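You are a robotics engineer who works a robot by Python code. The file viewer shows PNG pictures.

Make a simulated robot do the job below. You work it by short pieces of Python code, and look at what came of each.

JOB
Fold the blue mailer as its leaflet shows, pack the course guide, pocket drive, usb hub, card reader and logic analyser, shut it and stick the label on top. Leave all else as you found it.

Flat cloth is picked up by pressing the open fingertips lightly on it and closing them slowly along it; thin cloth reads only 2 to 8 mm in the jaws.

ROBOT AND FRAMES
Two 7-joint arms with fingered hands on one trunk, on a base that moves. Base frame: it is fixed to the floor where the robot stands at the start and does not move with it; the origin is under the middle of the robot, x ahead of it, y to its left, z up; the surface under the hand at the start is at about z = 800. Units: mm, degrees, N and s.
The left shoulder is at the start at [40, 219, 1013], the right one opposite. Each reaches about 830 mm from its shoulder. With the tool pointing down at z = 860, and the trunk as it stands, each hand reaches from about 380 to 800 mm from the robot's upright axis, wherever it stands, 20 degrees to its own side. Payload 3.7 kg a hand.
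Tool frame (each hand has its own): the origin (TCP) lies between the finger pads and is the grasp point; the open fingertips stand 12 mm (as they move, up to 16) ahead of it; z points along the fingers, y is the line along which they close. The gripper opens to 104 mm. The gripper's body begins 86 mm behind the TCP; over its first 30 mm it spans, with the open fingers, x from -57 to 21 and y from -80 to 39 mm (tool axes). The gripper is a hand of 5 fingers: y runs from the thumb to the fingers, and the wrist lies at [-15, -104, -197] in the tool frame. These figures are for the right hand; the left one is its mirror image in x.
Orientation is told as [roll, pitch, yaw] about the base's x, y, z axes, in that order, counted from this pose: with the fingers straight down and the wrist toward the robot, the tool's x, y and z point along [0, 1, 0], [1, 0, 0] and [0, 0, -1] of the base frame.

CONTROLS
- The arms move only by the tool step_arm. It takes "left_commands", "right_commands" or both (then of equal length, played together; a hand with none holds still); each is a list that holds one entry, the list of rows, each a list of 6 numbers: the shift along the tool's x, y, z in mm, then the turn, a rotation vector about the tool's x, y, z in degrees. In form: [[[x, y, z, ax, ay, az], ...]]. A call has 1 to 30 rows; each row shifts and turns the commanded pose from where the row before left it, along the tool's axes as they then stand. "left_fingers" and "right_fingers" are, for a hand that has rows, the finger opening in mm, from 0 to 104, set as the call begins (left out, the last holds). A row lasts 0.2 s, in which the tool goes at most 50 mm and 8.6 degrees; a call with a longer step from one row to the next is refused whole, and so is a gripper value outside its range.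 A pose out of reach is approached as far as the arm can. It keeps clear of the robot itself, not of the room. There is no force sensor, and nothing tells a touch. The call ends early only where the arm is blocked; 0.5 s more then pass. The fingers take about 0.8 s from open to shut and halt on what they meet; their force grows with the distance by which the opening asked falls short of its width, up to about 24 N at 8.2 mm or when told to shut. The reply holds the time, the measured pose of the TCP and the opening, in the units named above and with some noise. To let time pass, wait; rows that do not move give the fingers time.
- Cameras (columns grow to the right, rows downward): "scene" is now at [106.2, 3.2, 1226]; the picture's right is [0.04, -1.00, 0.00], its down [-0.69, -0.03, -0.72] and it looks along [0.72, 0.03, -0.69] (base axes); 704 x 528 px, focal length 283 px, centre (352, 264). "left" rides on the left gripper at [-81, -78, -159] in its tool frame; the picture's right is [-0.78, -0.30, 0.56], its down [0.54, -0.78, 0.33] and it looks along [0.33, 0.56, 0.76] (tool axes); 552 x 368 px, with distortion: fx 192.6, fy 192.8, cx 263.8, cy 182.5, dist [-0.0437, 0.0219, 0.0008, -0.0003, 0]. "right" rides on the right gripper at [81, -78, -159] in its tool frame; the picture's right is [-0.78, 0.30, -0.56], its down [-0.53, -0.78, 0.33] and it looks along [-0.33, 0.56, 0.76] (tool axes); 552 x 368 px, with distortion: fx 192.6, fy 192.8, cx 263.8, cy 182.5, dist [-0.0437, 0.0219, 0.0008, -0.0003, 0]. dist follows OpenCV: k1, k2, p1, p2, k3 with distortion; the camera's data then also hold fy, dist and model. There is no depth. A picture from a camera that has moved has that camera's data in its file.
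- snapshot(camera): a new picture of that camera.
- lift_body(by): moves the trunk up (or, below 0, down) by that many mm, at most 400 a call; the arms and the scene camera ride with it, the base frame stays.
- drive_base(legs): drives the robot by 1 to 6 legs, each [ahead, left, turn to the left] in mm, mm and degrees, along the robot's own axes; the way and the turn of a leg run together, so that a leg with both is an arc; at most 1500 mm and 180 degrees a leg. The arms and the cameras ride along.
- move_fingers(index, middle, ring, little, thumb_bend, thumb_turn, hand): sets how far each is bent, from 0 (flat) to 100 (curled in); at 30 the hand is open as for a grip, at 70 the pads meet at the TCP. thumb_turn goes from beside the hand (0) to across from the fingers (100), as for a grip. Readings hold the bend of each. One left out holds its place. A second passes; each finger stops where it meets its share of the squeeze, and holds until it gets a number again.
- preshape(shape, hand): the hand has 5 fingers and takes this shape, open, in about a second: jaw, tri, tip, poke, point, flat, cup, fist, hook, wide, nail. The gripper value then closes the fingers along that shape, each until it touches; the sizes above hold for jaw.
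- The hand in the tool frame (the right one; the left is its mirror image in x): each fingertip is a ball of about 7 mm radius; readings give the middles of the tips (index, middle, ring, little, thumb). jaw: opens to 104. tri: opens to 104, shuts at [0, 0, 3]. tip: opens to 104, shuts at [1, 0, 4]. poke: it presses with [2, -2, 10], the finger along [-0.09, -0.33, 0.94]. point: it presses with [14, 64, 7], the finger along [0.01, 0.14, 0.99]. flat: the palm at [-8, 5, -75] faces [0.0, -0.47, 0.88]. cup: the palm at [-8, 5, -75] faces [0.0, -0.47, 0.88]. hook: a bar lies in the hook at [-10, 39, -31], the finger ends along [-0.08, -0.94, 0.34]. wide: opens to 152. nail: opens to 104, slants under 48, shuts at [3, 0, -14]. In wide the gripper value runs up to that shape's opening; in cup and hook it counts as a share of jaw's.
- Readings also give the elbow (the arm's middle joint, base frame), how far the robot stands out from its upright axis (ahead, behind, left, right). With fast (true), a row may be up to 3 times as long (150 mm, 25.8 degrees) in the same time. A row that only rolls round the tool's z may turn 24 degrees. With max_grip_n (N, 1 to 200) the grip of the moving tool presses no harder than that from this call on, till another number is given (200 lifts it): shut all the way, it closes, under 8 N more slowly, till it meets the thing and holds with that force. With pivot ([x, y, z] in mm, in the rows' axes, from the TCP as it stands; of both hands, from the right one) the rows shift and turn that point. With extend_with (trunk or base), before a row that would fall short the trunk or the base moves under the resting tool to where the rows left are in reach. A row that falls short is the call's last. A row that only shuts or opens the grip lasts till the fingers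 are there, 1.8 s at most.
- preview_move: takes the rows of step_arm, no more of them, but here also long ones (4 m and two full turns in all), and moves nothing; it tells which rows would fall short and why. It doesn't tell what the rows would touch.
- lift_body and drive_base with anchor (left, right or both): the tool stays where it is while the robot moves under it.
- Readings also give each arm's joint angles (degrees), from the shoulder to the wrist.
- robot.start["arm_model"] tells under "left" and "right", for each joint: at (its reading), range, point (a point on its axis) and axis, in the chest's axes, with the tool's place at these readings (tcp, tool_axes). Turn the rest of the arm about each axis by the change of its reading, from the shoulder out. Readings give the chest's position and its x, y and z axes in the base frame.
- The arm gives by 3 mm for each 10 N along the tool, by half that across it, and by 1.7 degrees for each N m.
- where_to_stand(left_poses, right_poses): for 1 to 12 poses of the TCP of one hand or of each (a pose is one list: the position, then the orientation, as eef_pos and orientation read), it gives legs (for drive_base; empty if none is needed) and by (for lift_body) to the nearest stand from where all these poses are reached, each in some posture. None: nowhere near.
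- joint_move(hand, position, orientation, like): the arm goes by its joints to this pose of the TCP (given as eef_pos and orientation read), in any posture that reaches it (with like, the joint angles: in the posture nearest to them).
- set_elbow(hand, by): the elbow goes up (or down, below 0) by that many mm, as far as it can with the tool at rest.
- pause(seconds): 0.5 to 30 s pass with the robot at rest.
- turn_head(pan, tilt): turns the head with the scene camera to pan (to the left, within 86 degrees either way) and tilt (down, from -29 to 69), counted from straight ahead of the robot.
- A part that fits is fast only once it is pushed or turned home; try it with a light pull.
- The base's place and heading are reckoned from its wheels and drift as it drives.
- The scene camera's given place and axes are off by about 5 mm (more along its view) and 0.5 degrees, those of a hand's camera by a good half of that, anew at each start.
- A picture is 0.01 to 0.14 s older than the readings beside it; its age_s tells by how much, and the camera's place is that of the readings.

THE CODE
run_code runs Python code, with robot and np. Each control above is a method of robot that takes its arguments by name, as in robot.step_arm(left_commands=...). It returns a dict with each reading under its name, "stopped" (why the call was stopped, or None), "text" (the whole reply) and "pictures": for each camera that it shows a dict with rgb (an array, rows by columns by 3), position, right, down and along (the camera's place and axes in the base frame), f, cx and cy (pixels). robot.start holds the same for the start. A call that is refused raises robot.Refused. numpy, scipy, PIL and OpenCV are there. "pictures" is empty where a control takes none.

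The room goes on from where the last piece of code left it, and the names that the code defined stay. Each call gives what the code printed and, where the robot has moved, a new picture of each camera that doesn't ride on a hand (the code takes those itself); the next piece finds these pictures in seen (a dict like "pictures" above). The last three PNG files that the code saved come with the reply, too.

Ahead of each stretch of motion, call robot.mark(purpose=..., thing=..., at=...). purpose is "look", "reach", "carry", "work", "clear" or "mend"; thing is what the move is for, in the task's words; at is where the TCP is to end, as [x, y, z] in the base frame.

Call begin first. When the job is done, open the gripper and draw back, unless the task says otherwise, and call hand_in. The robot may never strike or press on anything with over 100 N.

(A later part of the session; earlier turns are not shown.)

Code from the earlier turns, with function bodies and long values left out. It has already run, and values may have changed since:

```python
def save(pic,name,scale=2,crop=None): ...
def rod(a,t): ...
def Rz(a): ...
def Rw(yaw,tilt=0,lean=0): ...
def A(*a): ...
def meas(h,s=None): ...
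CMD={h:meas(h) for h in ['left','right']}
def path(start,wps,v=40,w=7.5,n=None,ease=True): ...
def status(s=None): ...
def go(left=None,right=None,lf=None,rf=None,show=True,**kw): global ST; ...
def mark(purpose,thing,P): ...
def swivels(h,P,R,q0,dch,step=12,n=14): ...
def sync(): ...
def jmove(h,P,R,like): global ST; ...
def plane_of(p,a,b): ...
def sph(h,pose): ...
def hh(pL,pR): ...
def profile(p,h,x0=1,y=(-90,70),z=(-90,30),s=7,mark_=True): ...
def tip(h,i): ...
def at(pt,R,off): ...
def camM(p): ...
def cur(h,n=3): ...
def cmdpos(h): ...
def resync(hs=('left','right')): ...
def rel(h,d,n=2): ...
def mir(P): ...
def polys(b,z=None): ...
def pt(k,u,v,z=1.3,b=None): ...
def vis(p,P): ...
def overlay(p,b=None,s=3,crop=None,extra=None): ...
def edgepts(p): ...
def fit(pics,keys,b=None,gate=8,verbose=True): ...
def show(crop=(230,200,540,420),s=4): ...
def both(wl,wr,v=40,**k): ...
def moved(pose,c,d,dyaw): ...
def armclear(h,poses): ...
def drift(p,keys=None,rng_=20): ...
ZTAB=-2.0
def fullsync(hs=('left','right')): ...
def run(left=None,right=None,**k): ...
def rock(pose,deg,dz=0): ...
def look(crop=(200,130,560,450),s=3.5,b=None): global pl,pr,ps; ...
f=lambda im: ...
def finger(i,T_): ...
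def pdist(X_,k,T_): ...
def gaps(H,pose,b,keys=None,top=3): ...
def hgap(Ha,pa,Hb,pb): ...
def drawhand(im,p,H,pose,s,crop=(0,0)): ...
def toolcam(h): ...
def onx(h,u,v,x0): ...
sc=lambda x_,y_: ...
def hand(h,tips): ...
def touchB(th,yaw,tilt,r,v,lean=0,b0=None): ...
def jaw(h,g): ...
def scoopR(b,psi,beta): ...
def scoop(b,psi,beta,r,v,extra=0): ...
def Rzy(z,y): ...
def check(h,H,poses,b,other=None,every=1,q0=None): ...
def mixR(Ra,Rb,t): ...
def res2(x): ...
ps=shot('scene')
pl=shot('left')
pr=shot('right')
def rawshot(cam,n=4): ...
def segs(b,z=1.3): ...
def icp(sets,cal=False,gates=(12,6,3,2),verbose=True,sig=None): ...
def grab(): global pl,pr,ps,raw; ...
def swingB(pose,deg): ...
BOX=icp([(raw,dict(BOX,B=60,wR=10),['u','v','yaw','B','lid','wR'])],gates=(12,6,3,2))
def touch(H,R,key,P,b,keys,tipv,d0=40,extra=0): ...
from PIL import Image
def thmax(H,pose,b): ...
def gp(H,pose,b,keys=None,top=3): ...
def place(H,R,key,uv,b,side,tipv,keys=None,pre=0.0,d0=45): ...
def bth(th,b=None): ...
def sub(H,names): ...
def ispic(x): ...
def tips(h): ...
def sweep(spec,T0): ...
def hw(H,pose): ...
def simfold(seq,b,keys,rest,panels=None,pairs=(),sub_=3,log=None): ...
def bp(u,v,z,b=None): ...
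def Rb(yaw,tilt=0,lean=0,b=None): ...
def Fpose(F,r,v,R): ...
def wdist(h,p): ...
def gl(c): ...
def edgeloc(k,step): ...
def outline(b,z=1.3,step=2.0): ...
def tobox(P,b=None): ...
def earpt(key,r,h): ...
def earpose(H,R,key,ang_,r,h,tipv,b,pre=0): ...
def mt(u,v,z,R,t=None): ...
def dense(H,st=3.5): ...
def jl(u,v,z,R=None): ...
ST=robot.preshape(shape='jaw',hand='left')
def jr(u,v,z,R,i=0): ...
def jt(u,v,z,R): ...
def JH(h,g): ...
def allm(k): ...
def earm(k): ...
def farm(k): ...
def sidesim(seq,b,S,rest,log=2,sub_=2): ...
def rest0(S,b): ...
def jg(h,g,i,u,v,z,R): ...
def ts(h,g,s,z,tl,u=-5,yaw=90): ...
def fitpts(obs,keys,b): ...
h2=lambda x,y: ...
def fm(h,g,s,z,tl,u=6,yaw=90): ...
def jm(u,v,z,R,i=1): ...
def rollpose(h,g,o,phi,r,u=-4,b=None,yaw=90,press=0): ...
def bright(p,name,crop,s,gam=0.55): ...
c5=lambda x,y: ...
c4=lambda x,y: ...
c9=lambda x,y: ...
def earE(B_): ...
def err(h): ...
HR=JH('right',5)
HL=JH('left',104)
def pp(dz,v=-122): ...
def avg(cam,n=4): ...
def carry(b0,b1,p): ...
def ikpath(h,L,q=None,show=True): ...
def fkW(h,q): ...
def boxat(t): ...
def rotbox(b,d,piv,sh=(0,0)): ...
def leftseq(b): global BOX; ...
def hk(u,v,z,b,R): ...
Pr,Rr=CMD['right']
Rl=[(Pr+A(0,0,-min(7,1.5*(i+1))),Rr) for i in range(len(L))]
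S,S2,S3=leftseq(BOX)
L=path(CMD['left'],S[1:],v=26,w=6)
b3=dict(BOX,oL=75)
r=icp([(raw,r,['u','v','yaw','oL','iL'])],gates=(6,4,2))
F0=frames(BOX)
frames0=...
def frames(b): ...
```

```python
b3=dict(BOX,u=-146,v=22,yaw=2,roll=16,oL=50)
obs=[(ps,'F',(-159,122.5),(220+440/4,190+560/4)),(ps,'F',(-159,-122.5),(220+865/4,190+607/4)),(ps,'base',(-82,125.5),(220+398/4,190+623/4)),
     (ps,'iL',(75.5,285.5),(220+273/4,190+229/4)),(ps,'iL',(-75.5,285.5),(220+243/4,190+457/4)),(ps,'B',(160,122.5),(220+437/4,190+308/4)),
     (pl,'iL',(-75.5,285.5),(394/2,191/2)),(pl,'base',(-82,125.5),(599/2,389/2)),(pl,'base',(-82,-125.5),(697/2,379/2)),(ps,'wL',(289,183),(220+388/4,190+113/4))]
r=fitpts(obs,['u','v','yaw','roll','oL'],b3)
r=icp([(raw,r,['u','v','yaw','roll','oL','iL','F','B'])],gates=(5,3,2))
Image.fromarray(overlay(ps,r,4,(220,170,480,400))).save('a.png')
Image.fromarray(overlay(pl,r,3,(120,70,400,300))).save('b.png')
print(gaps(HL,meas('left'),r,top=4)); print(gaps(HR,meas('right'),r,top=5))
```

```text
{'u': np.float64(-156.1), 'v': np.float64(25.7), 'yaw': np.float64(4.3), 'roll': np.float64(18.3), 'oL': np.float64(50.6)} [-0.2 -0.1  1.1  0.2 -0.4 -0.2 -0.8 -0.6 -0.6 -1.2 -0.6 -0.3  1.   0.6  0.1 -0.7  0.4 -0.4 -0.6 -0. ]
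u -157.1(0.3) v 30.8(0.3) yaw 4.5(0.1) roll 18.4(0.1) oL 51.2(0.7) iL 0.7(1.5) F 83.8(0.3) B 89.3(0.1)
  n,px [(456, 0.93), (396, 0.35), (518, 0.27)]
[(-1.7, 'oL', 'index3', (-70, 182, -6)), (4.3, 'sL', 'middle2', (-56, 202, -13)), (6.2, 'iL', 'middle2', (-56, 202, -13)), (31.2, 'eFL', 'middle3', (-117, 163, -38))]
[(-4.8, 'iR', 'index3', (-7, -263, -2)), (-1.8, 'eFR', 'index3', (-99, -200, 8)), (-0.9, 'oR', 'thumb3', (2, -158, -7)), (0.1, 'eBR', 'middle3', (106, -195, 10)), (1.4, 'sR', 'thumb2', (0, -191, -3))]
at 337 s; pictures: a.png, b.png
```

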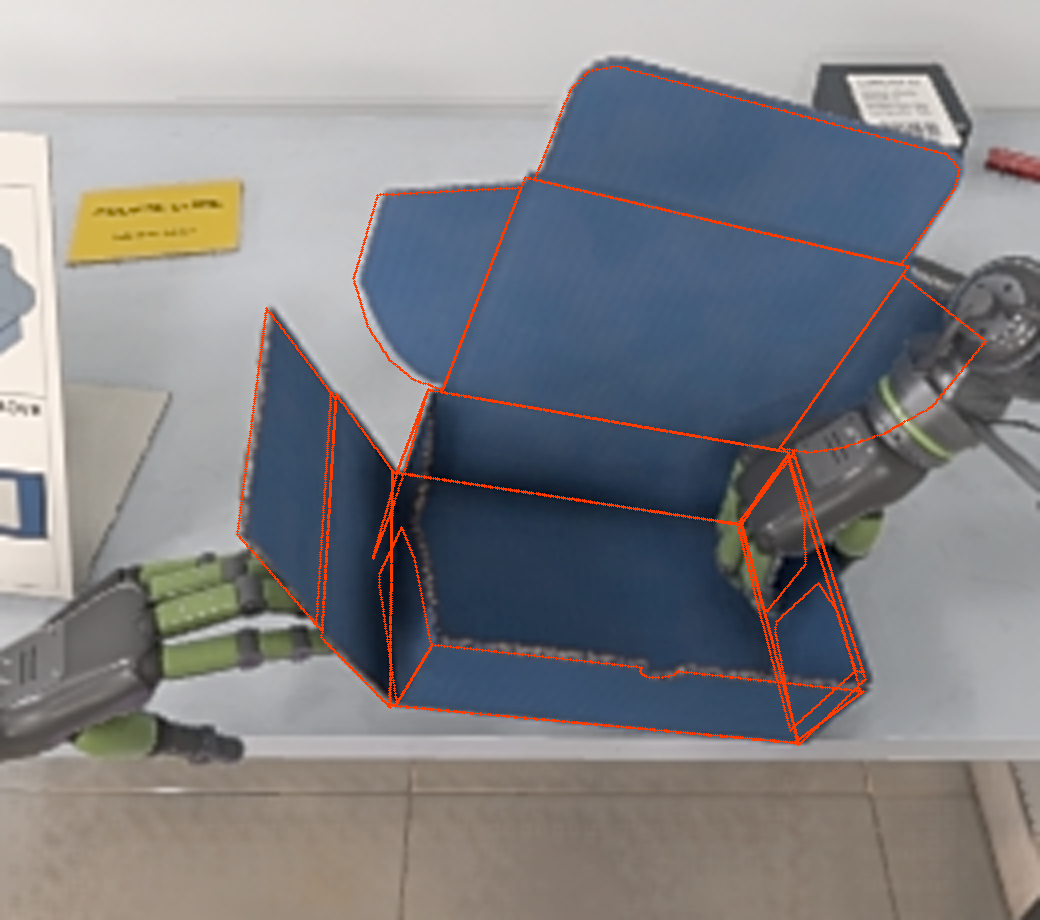

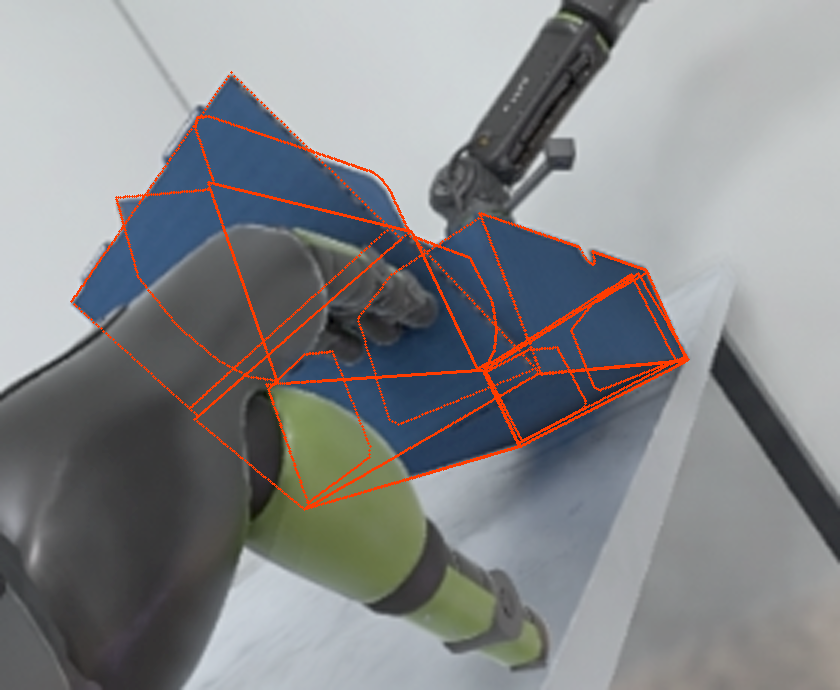

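```python
BOX.update(r); BOX['v']=29
bf=dict(BOX,roll=0,oL=80,v=27)
HRo=JH('right',104)
for tl in (0,-6,6):
  for v in (-60,-45,-30,-16):
    R=Rw(98,tl)
    p=at(bp(14,v,7.6,bf),R,jaw('right',104)[1])
    print(tl,v,np.round(p[0]),[x for x in gaps(HRo,p,bf,top=6) if x[1]!='base'][:3], np.round(tobox(p[0]+R@jaw('right',104)[4],bf)))
```

```text
0 -60 [-141.  -92.   12.] [(2.4, 'table', 'middle3'), (3.6, 'wR', 'wrist', (253, -203, 44)), (6.7, 'iR', 'palm', (0, -189, -10))] [  10. -179.   10.]
0 -45 [-142.  -77.   12.] [(-0.9, 'oR', 'thenar', (3, -212, -10)), (-0.9, 'sR', 'thenar', (3, -193, -10)), (0.1, 'wR', 'wrist', (272, -202, 44))] [  10. -164.   10.]
0 -30 [-143.  -62.   12.] [(-12.4, 'oR', 'thenar', (4, -206, 0)), (-12.4, 'sR', 'thenar', (4, -203, -1)), (-8.7, 'iR', 'thenar', (3, -206, 7))] [  10. -149.   10.]
0 -16 [-145.  -48.   12.] [(-13.4, 'iR', 'thenar', (5, -219, 1)), (-11.8, 'oR', 'thumb2', (6, -182, 1)), (-10.0, 'eBR', 'thumb2', (140, -199, -1))] [  10. -135.   10.]
-6 -60 [-141.  -91.   18.] [(0.5, 'wR', 'wrist', (287, -198, 46)), (2.4, 'table', 'middle3'), (9.9, 'oR', 'thenar', (2, -222, -17))] [  10. -179.   22.]
-6 -45 [-142.  -76.   18.] [(-0.9, 'oR', 'thenar', (3, -213, -8)), (-0.9, 'sR', 'thenar', (3, -196, -10)), (0.2, 'wR', 'wrist', (307, -195, 46))] [  10. -164.   22.]
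-6 -30 [-144.  -61.   18.] [(-11.7, 'oR', 'thenar', (4, -205, 0)), (-11.7, 'sR', 'thenar', (4, -203, 0)), (-8.1, 'iR', 'thenar', (4, -205, 5))] [  10. -149.   22.]
-6 -16 [-145.  -47.   18.] [(-11.7, 'oR', 'thumb2', (7, -183, 1)), (-11.5, 'iR', 'thumb2', (6, -221, 2)), (-10.1, 'eBR', 'thumb2', (141, -198, 0))] [  10. -135.   22.]
6 -60 [-141.  -92.    5.] [(-7.8, 'table', 'thumb3'), (-1.4, 'iR', 'palm', (0, -195, 0)), (-1.4, 'sR', 'palm', (0, -214, -13))] [  10. -179.   -3.]
6 -45 [-142.  -77.    5.] [(-7.8, 'table', 'thumb3'), (0.3, 'oR', 'thenar', (2, -212, -14)), (0.3, 'sR', 'thenar', (2, -190, -10))] [  10. -164.   -3.]
6 -30 [-143.  -62.    5.] [(-12.4, 'oR', 'thenar', (3, -205, -2)), (-12.4, 'sR', 'thenar', (3, -200, -1)), (-7.9, 'iR', 'thenar', (2, -204, 8))] [  10. -149.   -3.]
6 -16 [-145.  -48.    5.] [(-14.8, 'iR', 'thenar', (4, -219, 1)), (-13.3, 'oR', 'thenar', (5, -184, 2)), (-11.8, 'eBR', 'thenar', (142, -200, 0))] [  10. -135.   -3.]
at 337 s; pictures: none, as the robot has not moved
```

```python
R=Rw(96,-3)
pD=at(bp(12,-57,7.6,bf),R,jaw('right',104)[1])
print(np.round(pD[0],1),np.round(tobox(pD[0]+R@A(0,-11,3),bf),1))
mark('mend','blue mailer',pD[0])
s_=robot.move_fingers(index=30,middle=30,ring=30,little=30,hand='right')
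ST=s_ if 'right_eef_pos' in s_ else ST
status()
grab()
r=icp([(raw,dict(BOX,roll=15,oL=55),['u','v','yaw','roll','oL'])],gates=(12,8,5,3,2))
Image.fromarray(overlay(ps,r,4,(220,170,480,400))).save('a.png')
```

```text
[-145.4  -88.4   14.7] [   2.8 -127.1   12.3]
left P [-241.2  198.4   82.1] err [1.2 0.2 0.8] rot err [ 0.  -0.1  0.1] gap 101.3 jaw elbow [-512.  529.  265.] q [31.2, 54.9, -68.3, 84.4, 1.2, 51.9, 46.8]
    tips(tool) [[-6.2, 57.9, 3.0], [11.2, 58.8, 4.2], [28.4, 58.6, 0.6], [42.1, 55.8, -18.5], [0.0, -59.8, 1.1]]
    index [-237.2  163.2  128.4] middle [-220.1  166.7  128.5] thumb [-250.5  229.5   31.9]
right P [-145.7 -103.3   28.3] err [ 1.1 -2.2  1.7] rot err [-0.2  0.2 -0.1] gap 49.0 fingers elbow [-364. -315.  331.] q [69.7, 33.2, -92.9, 59.7, -58.4, 63.7, 90.6]
    tips(tool) [[2.4, 52.5, 3.0], [-10.1, 45.5, 7.0], [-26.1, 50.8, 2.2], [-41.4, 51.8, -16.9], [0.1, -11.4, 2.6]]
    index [-158.5  -52.3   25.1] middle [-144.9  -56.7   21.1] thumb [-143.6 -114.5   25.7]
t 338.0 stopped None chest [-658.9   62.8  427.6]
u -172.4(0.2) v 53.1(0.5) yaw 8.9(0.1) roll 26.9(0.1) oL 27.4(0.2)
  n,px [(444, 0.61), (374, 0.24), (345, 0.37)]
at 338 s; pictures: scene, a.png
```

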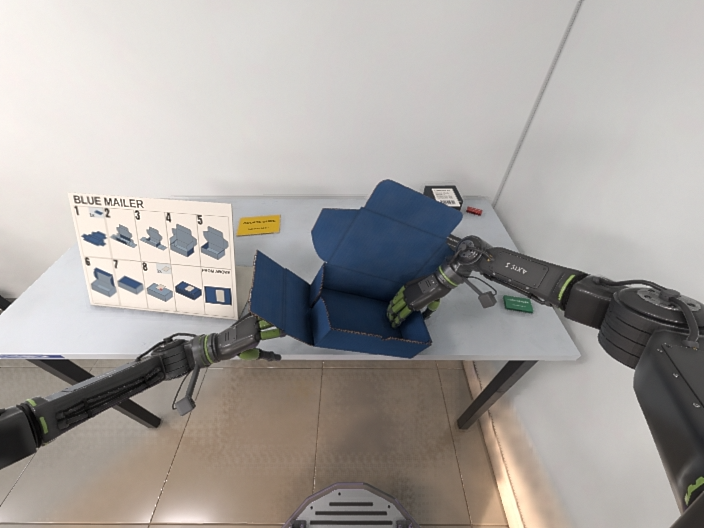

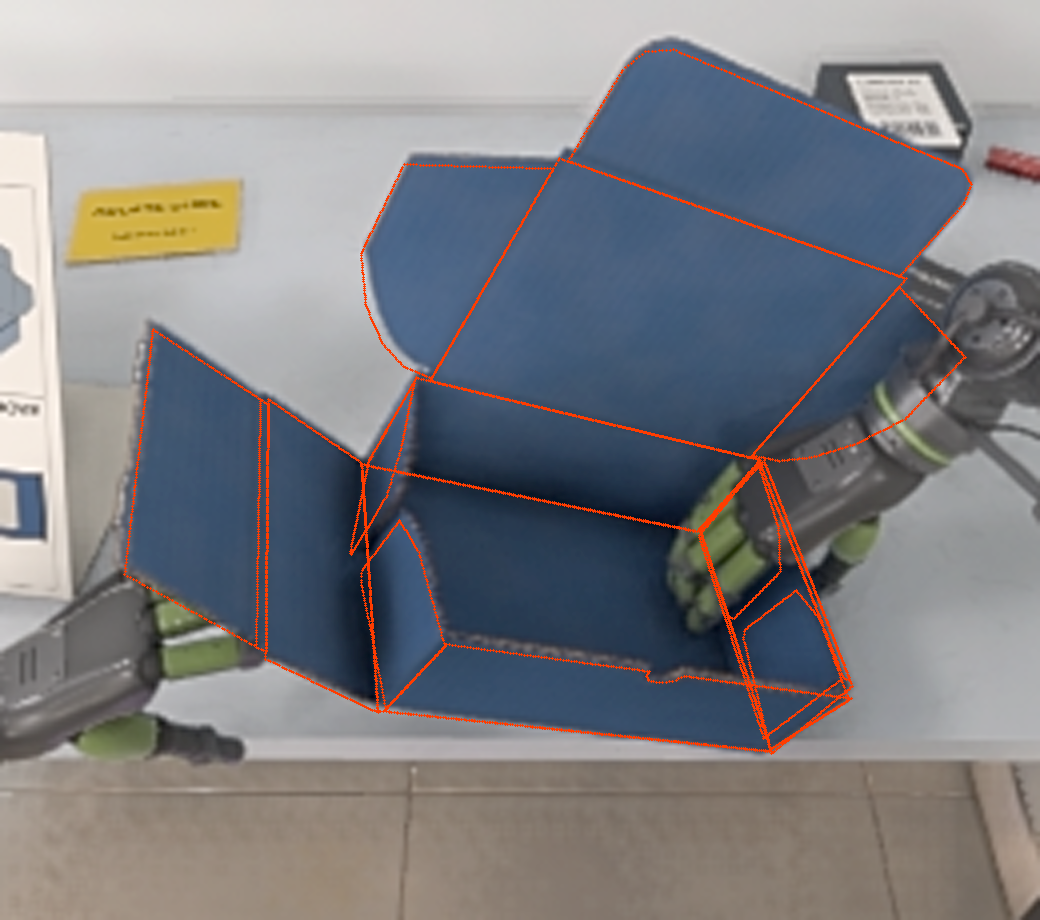

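```python
BOX.update(r)
print(gaps(HL,meas('left'),BOX,top=3))
Tr=np.array(ST['right_fingertips']); HRf=dense(hand('right',Tr))
print(gaps(HRf,meas('right'),BOX,top=5))
bf=dict(BOX,roll=0,u=-168,v=42,yaw=8)
def flapang(H,p,b):
    for a in np.arange(95,0,-1.):
        g_=gaps(H,p,dict(b,oL=a),keys=['oL','sL','iL'],top=4)
        g_=[x for x in g_ if x[1]!='table']
        if g_[0][0]<0: return a,g_[0]
for (u,v,z,yw,tl) in [(-35,205,85,-76,55),(-35,215,80,-74,54),(-35,195,90,-78,55),(-35,222,72,-72,53)]:
    p=at(bp(u,v,z,bf),Rb(yw,tl,b=bf),jaw('left',104)[1])
    print(u,v,z,np.round(p[0]),flapang(HL,p,bf),[x for x in gaps(HL,p,bf,keys=['base'],top=2) if x[1]=='table'],armclear('left',[p])[0])
```

```text
[(-1.7, 'oL', 'middle2', (-32, 171, -7)), (10.5, 'sL', 'middle2', (-35, 196, -19)), (12.1, 'eFL', 'middle3', (-80, 179, -19))]
[(4.5, 'base', 'middle3', (10, -104, 14)), (7.3, 'iR', 'middle3', (10, -276, -14)), (10.2, 'eBR', 'middle3', (94, -194, 20)), (13.2, 'oR', 'middle3', (10, -138, 23)), (14.1, 'wR', 'wrist', (321, -150, 59))]
-35 205 85 [-255.  270.   39.] (np.float64(52.0), (-1.2, 'iL', 'middle2', (-38, 262, -7))) [(32.8, 'table', 'thumb3')] [136.]
-35 215 80 [-258.  280.   35.] (np.float64(48.0), (-0.4, 'iL', 'middle2', (-38, 265, -8))) [(36.9, 'table', 'thumb3')] [136.]
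-35 195 90 [-253.  261.   44.] (np.float64(57.0), (-1.9, 'iL', 'index3', (-52, 238, -5))) [(29.2, 'table', 'thumb3')] [133.]
-35 222 72 [-260.  287.   27.] (np.float64(43.0), (-2.3, 'iL', 'middle2', (-38, 264, -6))) [(40.7, 'table', 'thumb3')] [131.]
at 338 s; pictures: none, as the robot has not moved
```

```python
p=at(bp(-35,210,84,bf),Rb(-76,55,b=bf),jaw('left',104)[1])
L=path(CMD['left'],[p],v=20)
Pr,Rr=CMD['right']
Rl=path(CMD['right'],[(Pr+A(0,4,5),Rw(99,-2))],n=len(L))
mark('mend','blue mailer left side flap',p[0])
run(left=L,right=Rl)
grab()
r=icp([(raw,dict(bf,roll=5,oL=42),['u','v','yaw','roll','oL'])],gates=(16,12,8,5,3,2))
Image.fromarray(overlay(ps,r,4,(220,170,480,400))).save('a.png')
```

```text
left P [-254.   274.2   37.6] err [ 2.  -1.2 -0.4] rot err [-0.  -0.2 -0. ] gap 102.4 jaw elbow [-538.  537.  261.] q [23.8, 57.4, -65.5, 74.7, 5.1, 61.3, 40.6]
    tips(tool) [[-6.2, 57.9, 3.0], [11.2, 58.8, 4.2], [28.4, 58.6, 0.6], [42.1, 55.8, -18.5], [0.0, -59.8, 1.1]]
    index [-246.5  238.8   83.4] middle [-229.8  244.    83.5] thumb [-266.3  305.2  -12.1]
right P [-147.   -97.5   32.3] err [-0.2 -0.4  0.7] rot err [-0.3  0.5  0.1] gap 54.2 fingers elbow [-362. -315.  339.] q [71.1, 33.4, -94.4, 62.9, -60.6, 61.2, 96.3]
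    tips(tool) [[5.9, 56.6, 2.6], [-10.9, 59.0, 3.5], [-28.2, 58.6, -0.3], [-42.8, 53.4, -17.9], [0.1, -11.4, 2.6]]
    index [-161.9  -42.7   27.6] middle [-145.6  -37.7   26.4] thumb [-145.3 -108.9   30.1]
t 340.8 stopped None chest [-658.7   64.2  428.7]
u -175.3(0.2) v 55.4(0.4) yaw 10.4(0.1) roll 11.3(0.1) oL 25.2(0.3)
  n,px [(380, 0.92), (361, 0.42), (291, 0.36)]
at 341 s; pictures: scene, a.png
```

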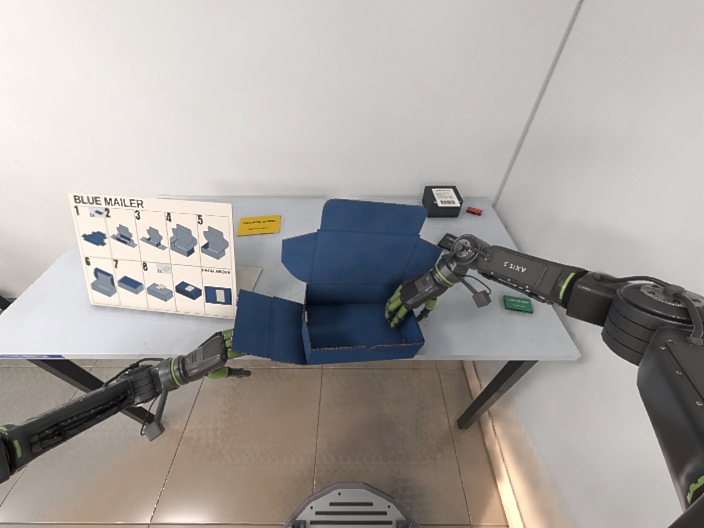

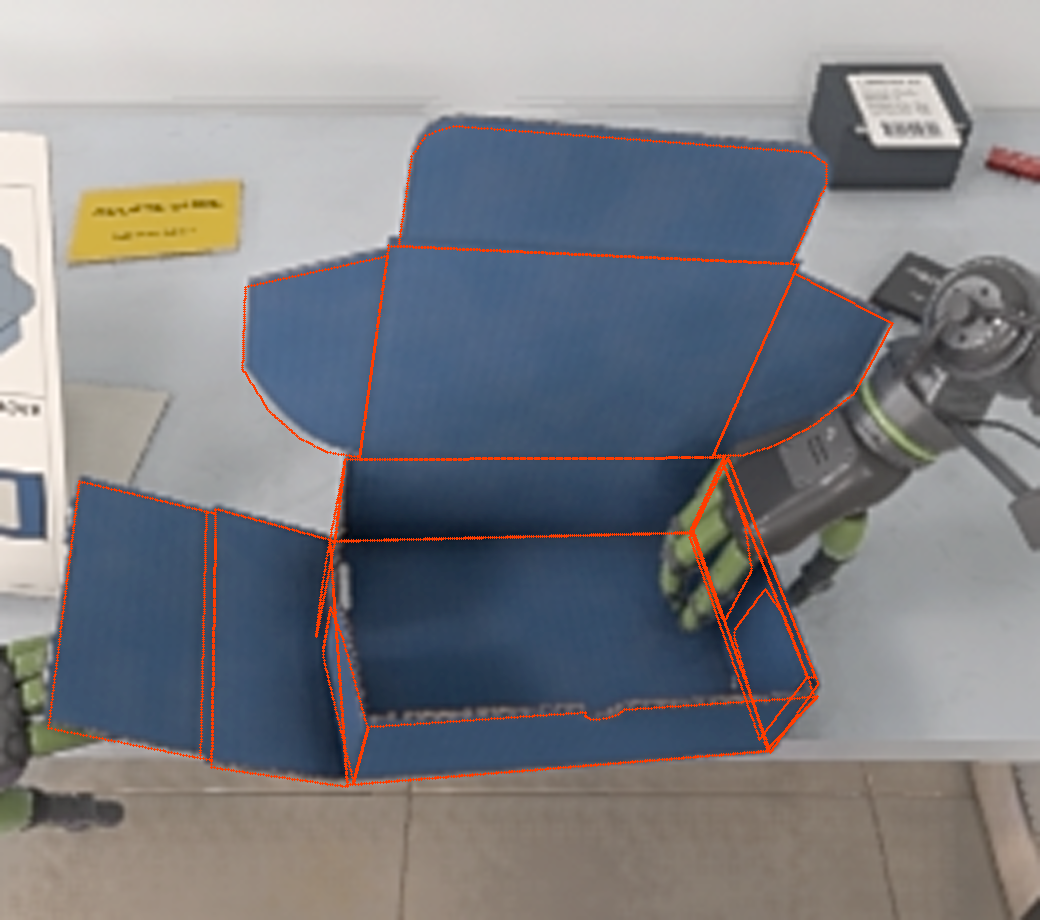

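```python
BOX.update(r); bf=dict(BOX,roll=0)
Tr=np.array(ST['right_fingertips']); HRf=dense(hand('right',Tr))
R=Rw(99,-2)
def rp(v,z): return at(bp(8,v,z,bf),R,Tr[1])
wps=[rp(-72,29),rp(-66,18),rp(-64,7.6),rp(-64,0)]
for p in wps: print(np.round(p[0]),gaps(HRf,p,dict(bf,roll=min(11,max(0,(p[0][2]-12)/1.1))),top=3))
Rl=path(CMD['right'],wps,v=12)
mark('mend','blue mailer',wps[-1][0])
run(right=Rl)
grab()
r=icp([(raw,dict(bf,roll=0,oL=42),['u','v','yaw','roll','oL'])],gates=(16,12,8,5,3,2))
Image.fromarray(overlay(ps,r,4,(220,170,480,400))).save('a.png')
```

```text
[-156.  -74.   35.] [(0.6, 'oR', 'thumb3', (-5, -161, -8)), (4.3, 'eFR', 'thumb3', (-109, -203, -11)), (6.5, 'iR', 'thumb3', (-5, -253, 17))]
[-157.  -68.   24.] [(-3.0, 'oR', 'thumb3', (-5, -149, -5)), (-1.2, 'base', 'middle3', (8, -63, 9)), (-0.7, 'sR', 'thenar', (-10, -193, -6))]
[-158.  -66.   13.] [(-1.4, 'base', 'middle3', (8, -64, 8)), (-0.8, 'oR', 'thumb3', (-5, -137, -7)), (2.4, 'table', 'middle3')]
[-158.  -66.    6.] [(-7.8, 'base', 'middle3', (8, -64, 2)), (-5.2, 'table', 'middle3'), (-0.6, 'oR', 'thumb3', (-5, -130, -7))]
left P [-256.5  273.1   38.1] err [-0.5 -2.3  0.1] rot err [-0.  -0.2  0.1] gap 103.2 jaw elbow [-538.  537.  261.] q [23.9, 57.3, -65.6, 74.4, 5.0, 61.4, 40.7]
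    tips(tool) [[-6.3, 57.6, 2.5], [11.2, 59.8, 4.5], [28.4, 58.6, 0.6], [42.1, 55.8, -18.5], [0.0, -59.8, 1.1]]
    index [-249.4  238.2   83.9] middle [-232.1  242.1   84.6] thumb [-268.8  304.1  -11.6]
right P [-156.9  -66.1   14.4] err [ 0.7 -0.2  8.8] rot err [ 1.  -0.1  0.1] gap 54.8 fingers elbow [-358. -302.  327.] q [68.8, 31.0, -94.5, 63.7, -61.4, 57.0, 97.7]
    tips(tool) [[5.9, 56.6, 2.6], [-10.2, 57.1, 4.5], [-28.2, 58.6, -0.3], [-42.8, 57.8, -18.7], [0.1, -11.4, 2.6]]
    index [-171.6  -11.2   10.8] middle [-155.7   -8.2    9. ] thumb [-155.1  -77.4   12. ]
t 342.5 stopped None chest [-660.6   63.1  428.1]
u -175.4(0.1) v 56.8(0.2) yaw 9.5(0.1) roll -0.0(0.1) oL 57.4(0.2)
  n,px [(338, 0.4), (272, 0.4), (457, 0.46)]
at 342 s; pictures: scene, a.png
```

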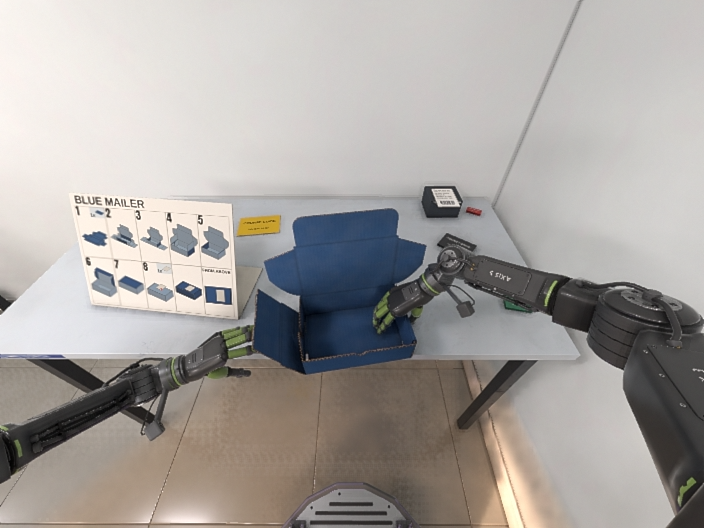

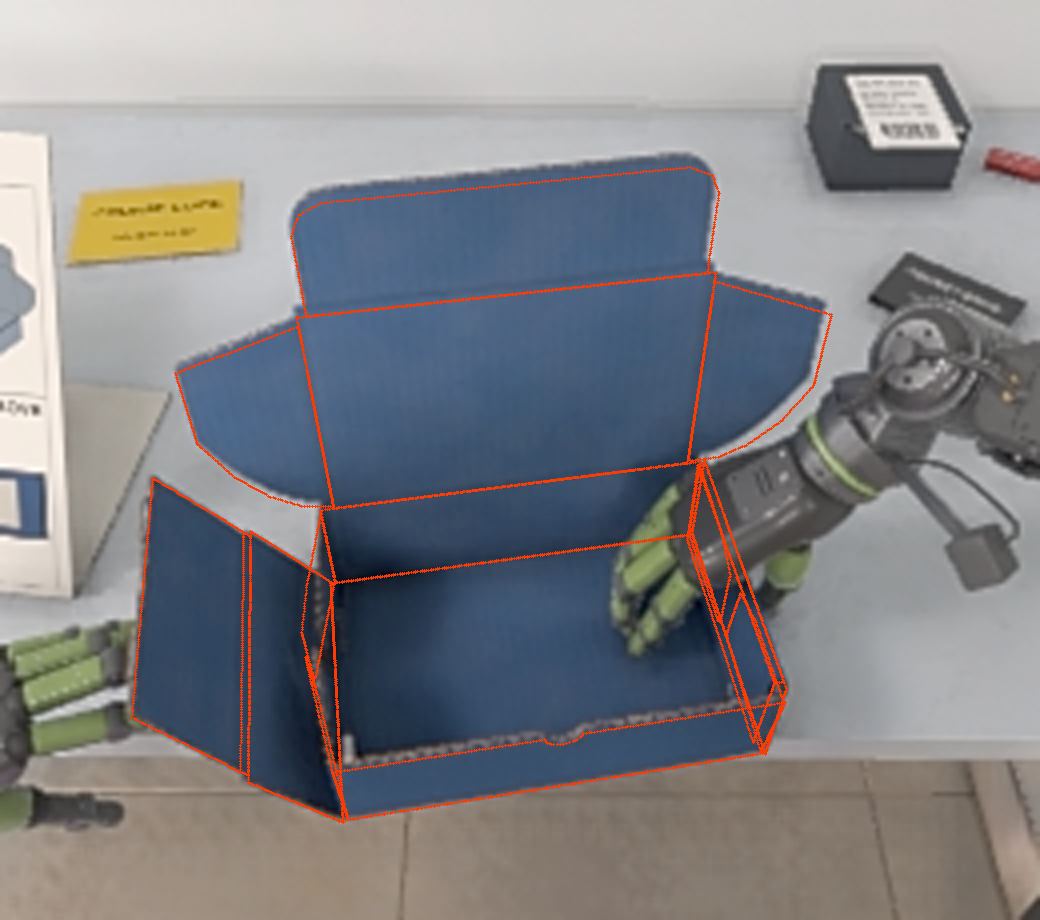

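```python
r=icp([(raw,dict(r,roll=0,F=86.5,B=88),['u','v','yaw','oL','F','B','lid','eBL','eFL'])],gates=(4,3,2))
BOX.update(r)
S,S2,S3=leftseq(BOX)
L=path(CMD['left'],[jg('left',104,1,-32,172,108,Rb(-80,56)),jg('left',104,1,-24,146,128,Rb(-86,56))],v=20)
print(armclear('left',L+S2+S3)[0], [flapang(HL,p,BOX)[0] for p in L[:-1]])
mark('work','blue mailer left side wall',L[-1][0])
run(left=L)
grab()
r=icp([(raw,dict(BOX,oL=84),['u','v','yaw','roll','oL'])],gates=(10,6,3,2))
r=icp([(raw,r,['u','v','yaw','oL','iL','F','B','lid','eBL','eFL'])],gates=(4,3,2))
Image.fromarray(overlay(ps,r,4,(220,170,480,400))).save('a.png')
bright(pr,'b.png',(200,0,450,200),4)
```

```text
u -174.1(0.4) v 57.6(0.2) yaw 10.0(0.1) oL 57.4(0.2) F 81.8(0.5) B 90.3(0.3) lid -3.1(0.5) eBL 85.7(5.0) eFL 81.7(21.4)
  n,px [(524, 0.78), (390, 0.34), (404, 0.35)]
[140. 143. 143. 136. 130. 120. 116. 117. 123. 128. 171.] [np.float64(60.0), np.float64(68.0), np.float64(75.0), np.float64(81.0)]
left P [-241.6  229.9   82.3] err [1.1 0.2 1. ] rot err [-0.2 -0.   0.1] gap 104.0 jaw elbow [-515.  535.  272.] q [32.2, 55.9, -68.0, 79.3, -0.7, 59.8, 49.6]
    tips(tool) [[-5.2, 58.8, 2.5], [10.8, 58.5, 3.9], [28.4, 58.6, 0.6], [42.1, 55.8, -18.5], [0.0, -59.8, 1.1]]
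    index [-238.2  194.9  129.8] middle [-222.4  197.9  128.7] thumb [-249.6  261.3   32. ]
right P [-154.8  -60.4   14.2] err [2.8 5.5 8.6] rot err [ 1.2 -0.2 -0.1] gap 55.6 fingers elbow [-359. -301.  323.] q [68.7, 30.9, -94.4, 64.0, -61.3, 56.6, 98.0]
    tips(tool) [[5.9, 56.6, 2.6], [-8.7, 56.7, 3.5], [-28.2, 58.6, -0.3], [-42.8, 57.8, -18.7], [0.4, -12.9, 2.5]]
    index [-169.3   -5.4   10.8] middle [-154.9   -3.1   10. ] thumb [-153.1  -73.2   11.9]
t 344.0 stopped None chest [-658.7   64.3  428.3]
u -175.4(0.2) v 59.7(0.3) yaw 10.7(0.1) roll 0.1(0.0) oL 81.7(0.7)
  n,px [(400, 1.14), (473, 0.41), (203, 0.39)]
u -175.7(0.3) v 59.7(0.3) yaw 10.6(0.1) oL 81.4(2.1) iL 1.1(4.5) F 82.3(0.4) B 91.3(0.6) lid -4.8(0.8) eBL 74.5(10.7) eFL 81.7(25.0)
  n,px [(385, 1.1), (480, 0.37), (208, 0.43)]
at 344 s; pictures: scene, a.png, b.png
```

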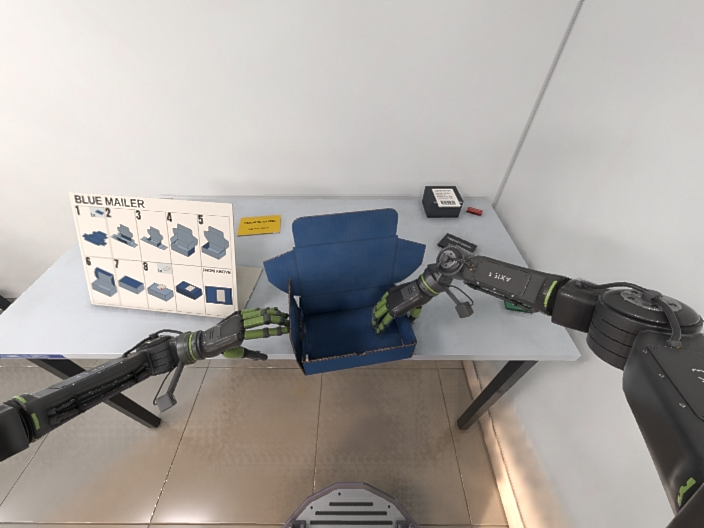

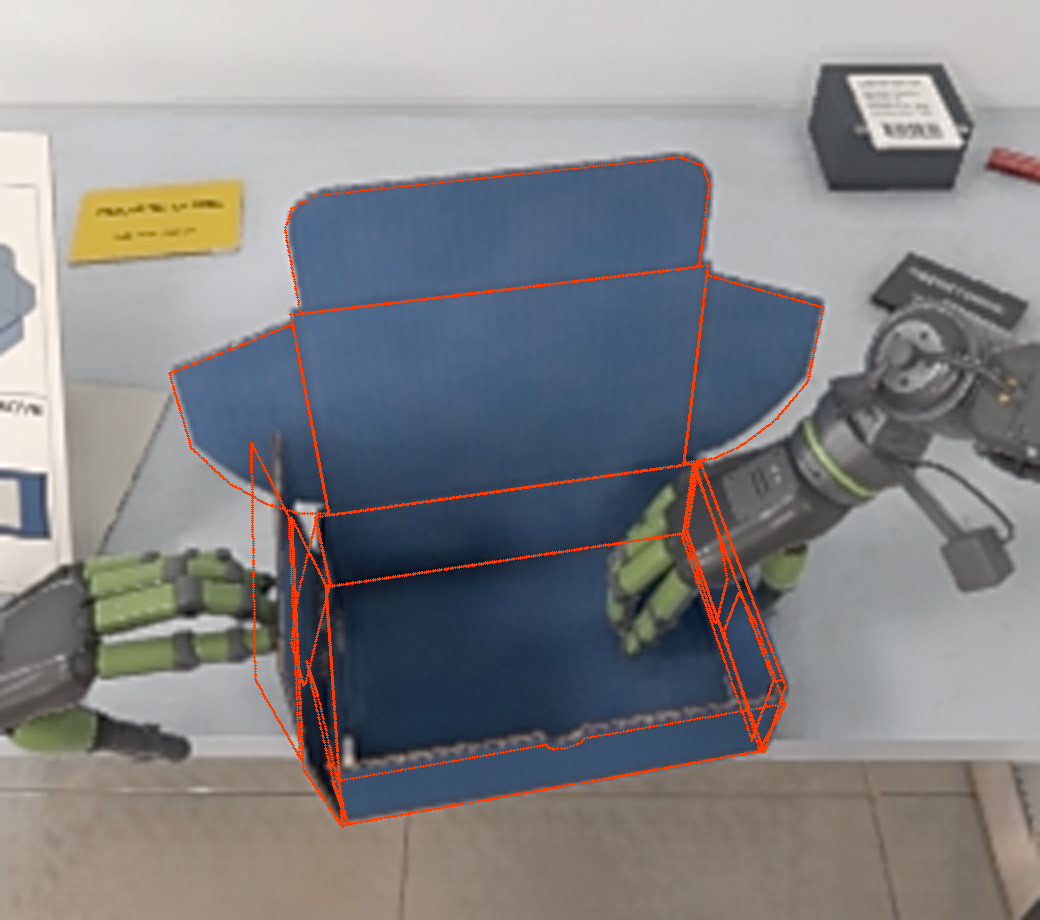

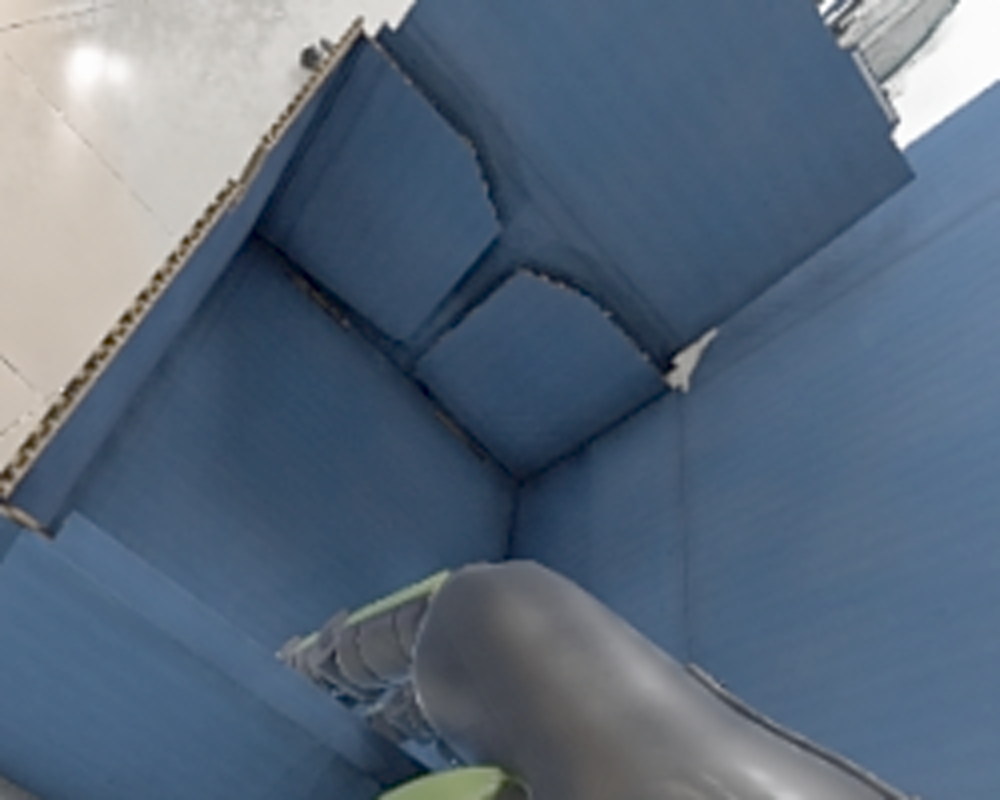

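```python
BOX.update(u=-175.3,v=60.0,yaw=10.3,oL=87,F=86.5,B=90,lid=-3,eBL=89,eFL=89,iL=0,roll=0)
UL=-24
def tl_(g,s,z,t): return ts('left',g,s,z,t,u=UL)
L=path(CMD['left'],[tl_(66,55,69,57),tl_(66,30,70,56),tl_(66,17,66,53)],v=13,w=4)
print(len(L))
mark('work','blue mailer left inner wall',L[-1][0])
run(left=L,lf=66)
grab()
bright(ps,'a.png',(240,200,440,390),5)
bright(pr,'b.png',(200,0,450,200),4)
bright(pl,'c.png',(150,60,420,320),4)
```

```text
7
left P [-222.4  174.2  101.8] err [-1.9  0.2  2.1] rot err [-0.4 -0.3 -0.2] gap 67.4 jaw elbow [-480.  518.  270.] q [40.0, 50.9, -71.2, 81.6, -6.9, 52.9, 57.4]
    tips(tool) [[-6.2, 41.2, 4.1], [10.4, 38.3, 3.4], [28.8, 41.1, 1.3], [42.8, 42.9, -12.5], [0.4, -41.1, 3.0]]
    index [-223.7  145.7  132.4] middle [-207.8  150.9  130.6] thumb [-225.7  196.1   67. ]
right P [-156.5  -61.8   12.3] err [1.  4.1 6.7] rot err [1.2 0.1 0.4] gap 54.6 fingers elbow [-360. -301.  322.] q [68.6, 30.8, -94.4, 63.5, -61.2, 57.2, 97.4]
    tips(tool) [[5.9, 56.6, 2.6], [-12.8, 59.3, 1.8], [-28.2, 58.6, -0.3], [-42.8, 57.8, -18.7], [-0.3, -11.3, 3.3]]
    index [-171.5   -7.     8.9] middle [-153.5   -1.2    9.7] thumb [-154.4  -73.     9.2]
t 345.9 stopped None chest [-660.5   65.2  428.5]
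at 346 s; pictures: scene, a.png, b.png, c.png
```

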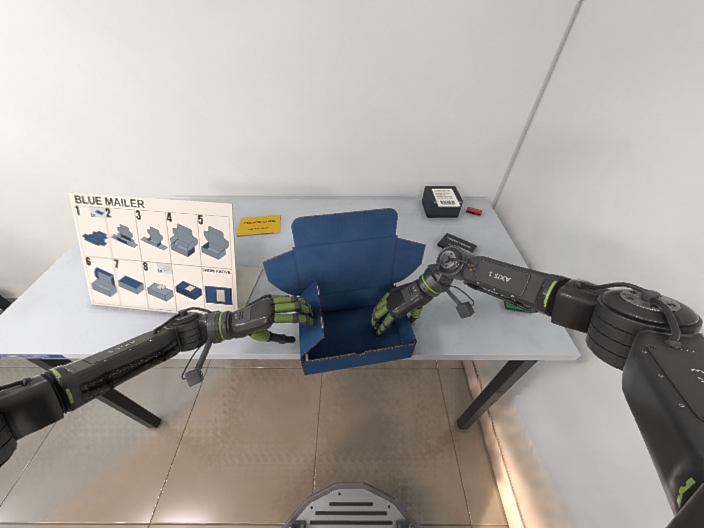

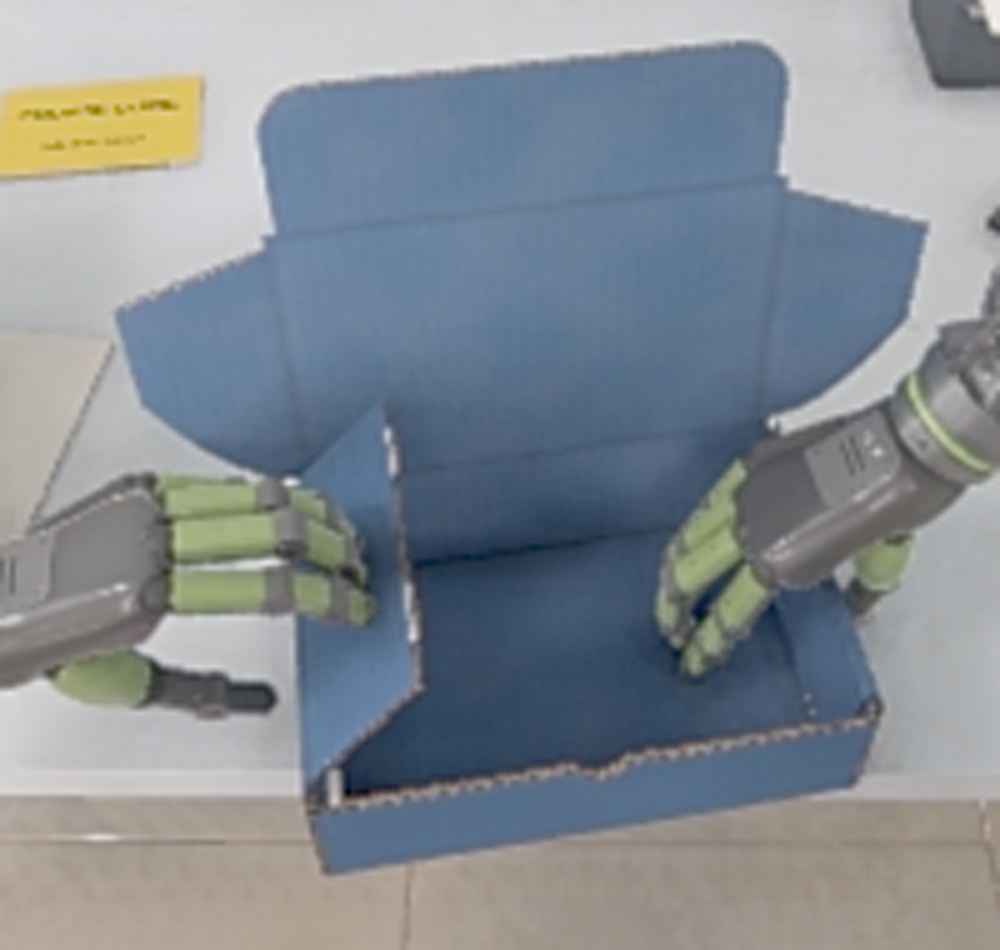

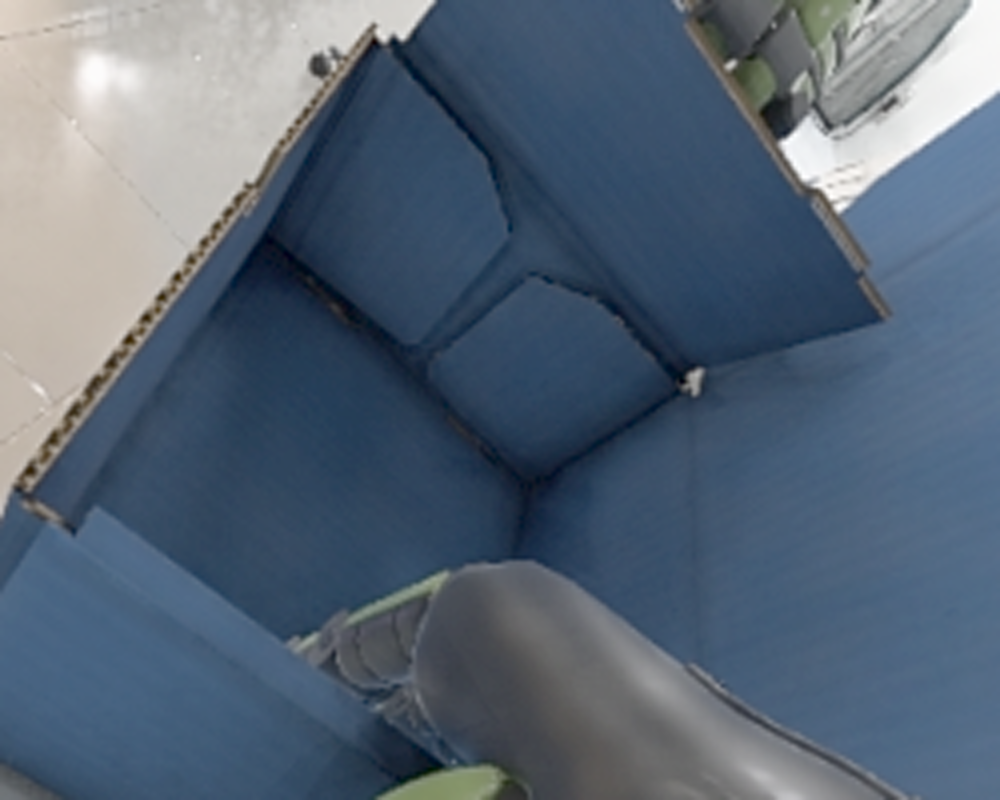

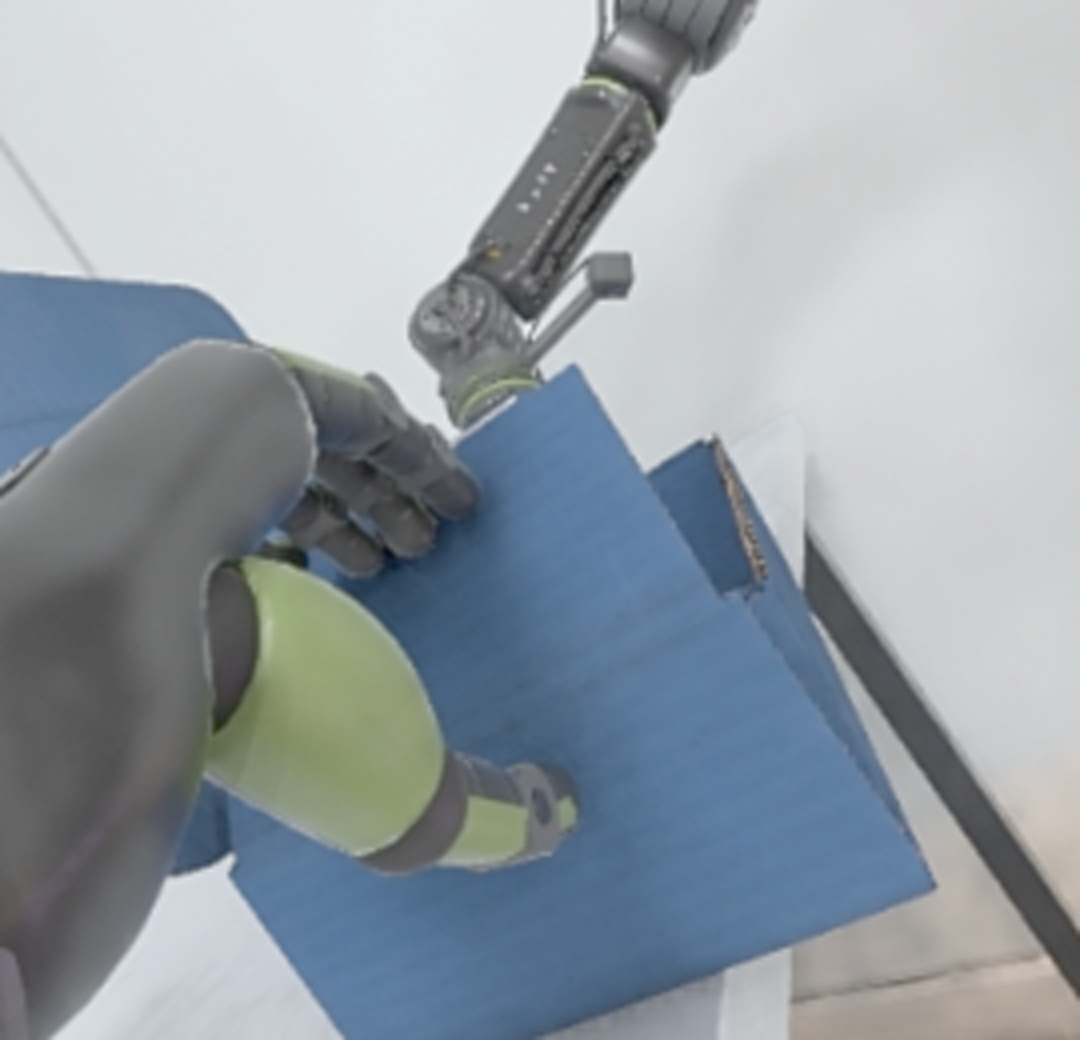

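```python
def guarded(h,L,k=2,lim=7.5,**kw):
    for i in range(0,len(L),k):
        go(**{h:L[i:i+k]},show=False,**(kw if i==0 else {}))
        e=np.linalg.norm(err(h)); print(i,np.round(err(h),1),ST['stopped'])
        if e>lim or ST['stopped']: return False
    return True
L=path(CMD['left'],[tl_(66,16,58,45),tl_(66,19,50,37),tl_(66,19,44,28)],v=13,w=4.5)
print(len(L))
guarded('left',L,k=4)
status()
grab()
bright(ps,'a.png',(240,200,440,390),5)
bright(pr,'b.png',(200,0,450,200),4)
bright(pl,'c.png',(150,60,420,320),4)
```

```text
7
0 [-0.5 -1.4  1.3] None
4 [ 0.  -0.5  1.9] None
left P [-218.6  163.6   67. ] err [ 0.  -0.5  1.9] rot err [-0.2 -0.3 -0.1] gap 67.1 jaw elbow [-440.  518.  326.] q [60.5, 52.0, -93.6, 91.5, -26.4, 31.3, 80.3]
    tips(tool) [[-5.9, 40.5, 4.0], [11.1, 38.3, 3.1], [28.8, 41.1, 1.3], [42.8, 42.9, -12.5], [0.4, -41.1, 3.0]]
    index [-217.8  125.6   82.7] middle [-201.5  130.9   82.5] thumb [-224.3  197.9   44.9]
right P [-156.1  -63.    13. ] err [1.4 2.9 7.4] rot err [ 1.1 -0.1  0.3] gap 56.2 fingers elbow [-361. -302.  324.] q [68.5, 30.8, -94.4, 63.6, -61.3, 56.9, 97.5]
    tips(tool) [[5.7, 58.6, 2.7], [-11.4, 59.2, 1.6], [-28.2, 58.6, -0.3], [-42.8, 57.8, -18.7], [-0.3, -11.3, 3.3]]
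    index [-171.1   -6.1    9.4] middle [-154.3   -2.7   10.5] thumb [-153.9  -74.1    9.9]
t 348.3 stopped None chest [-659.3   63.1  430.4]
at 348 s; pictures: scene, a.png, b.png, c.png
```

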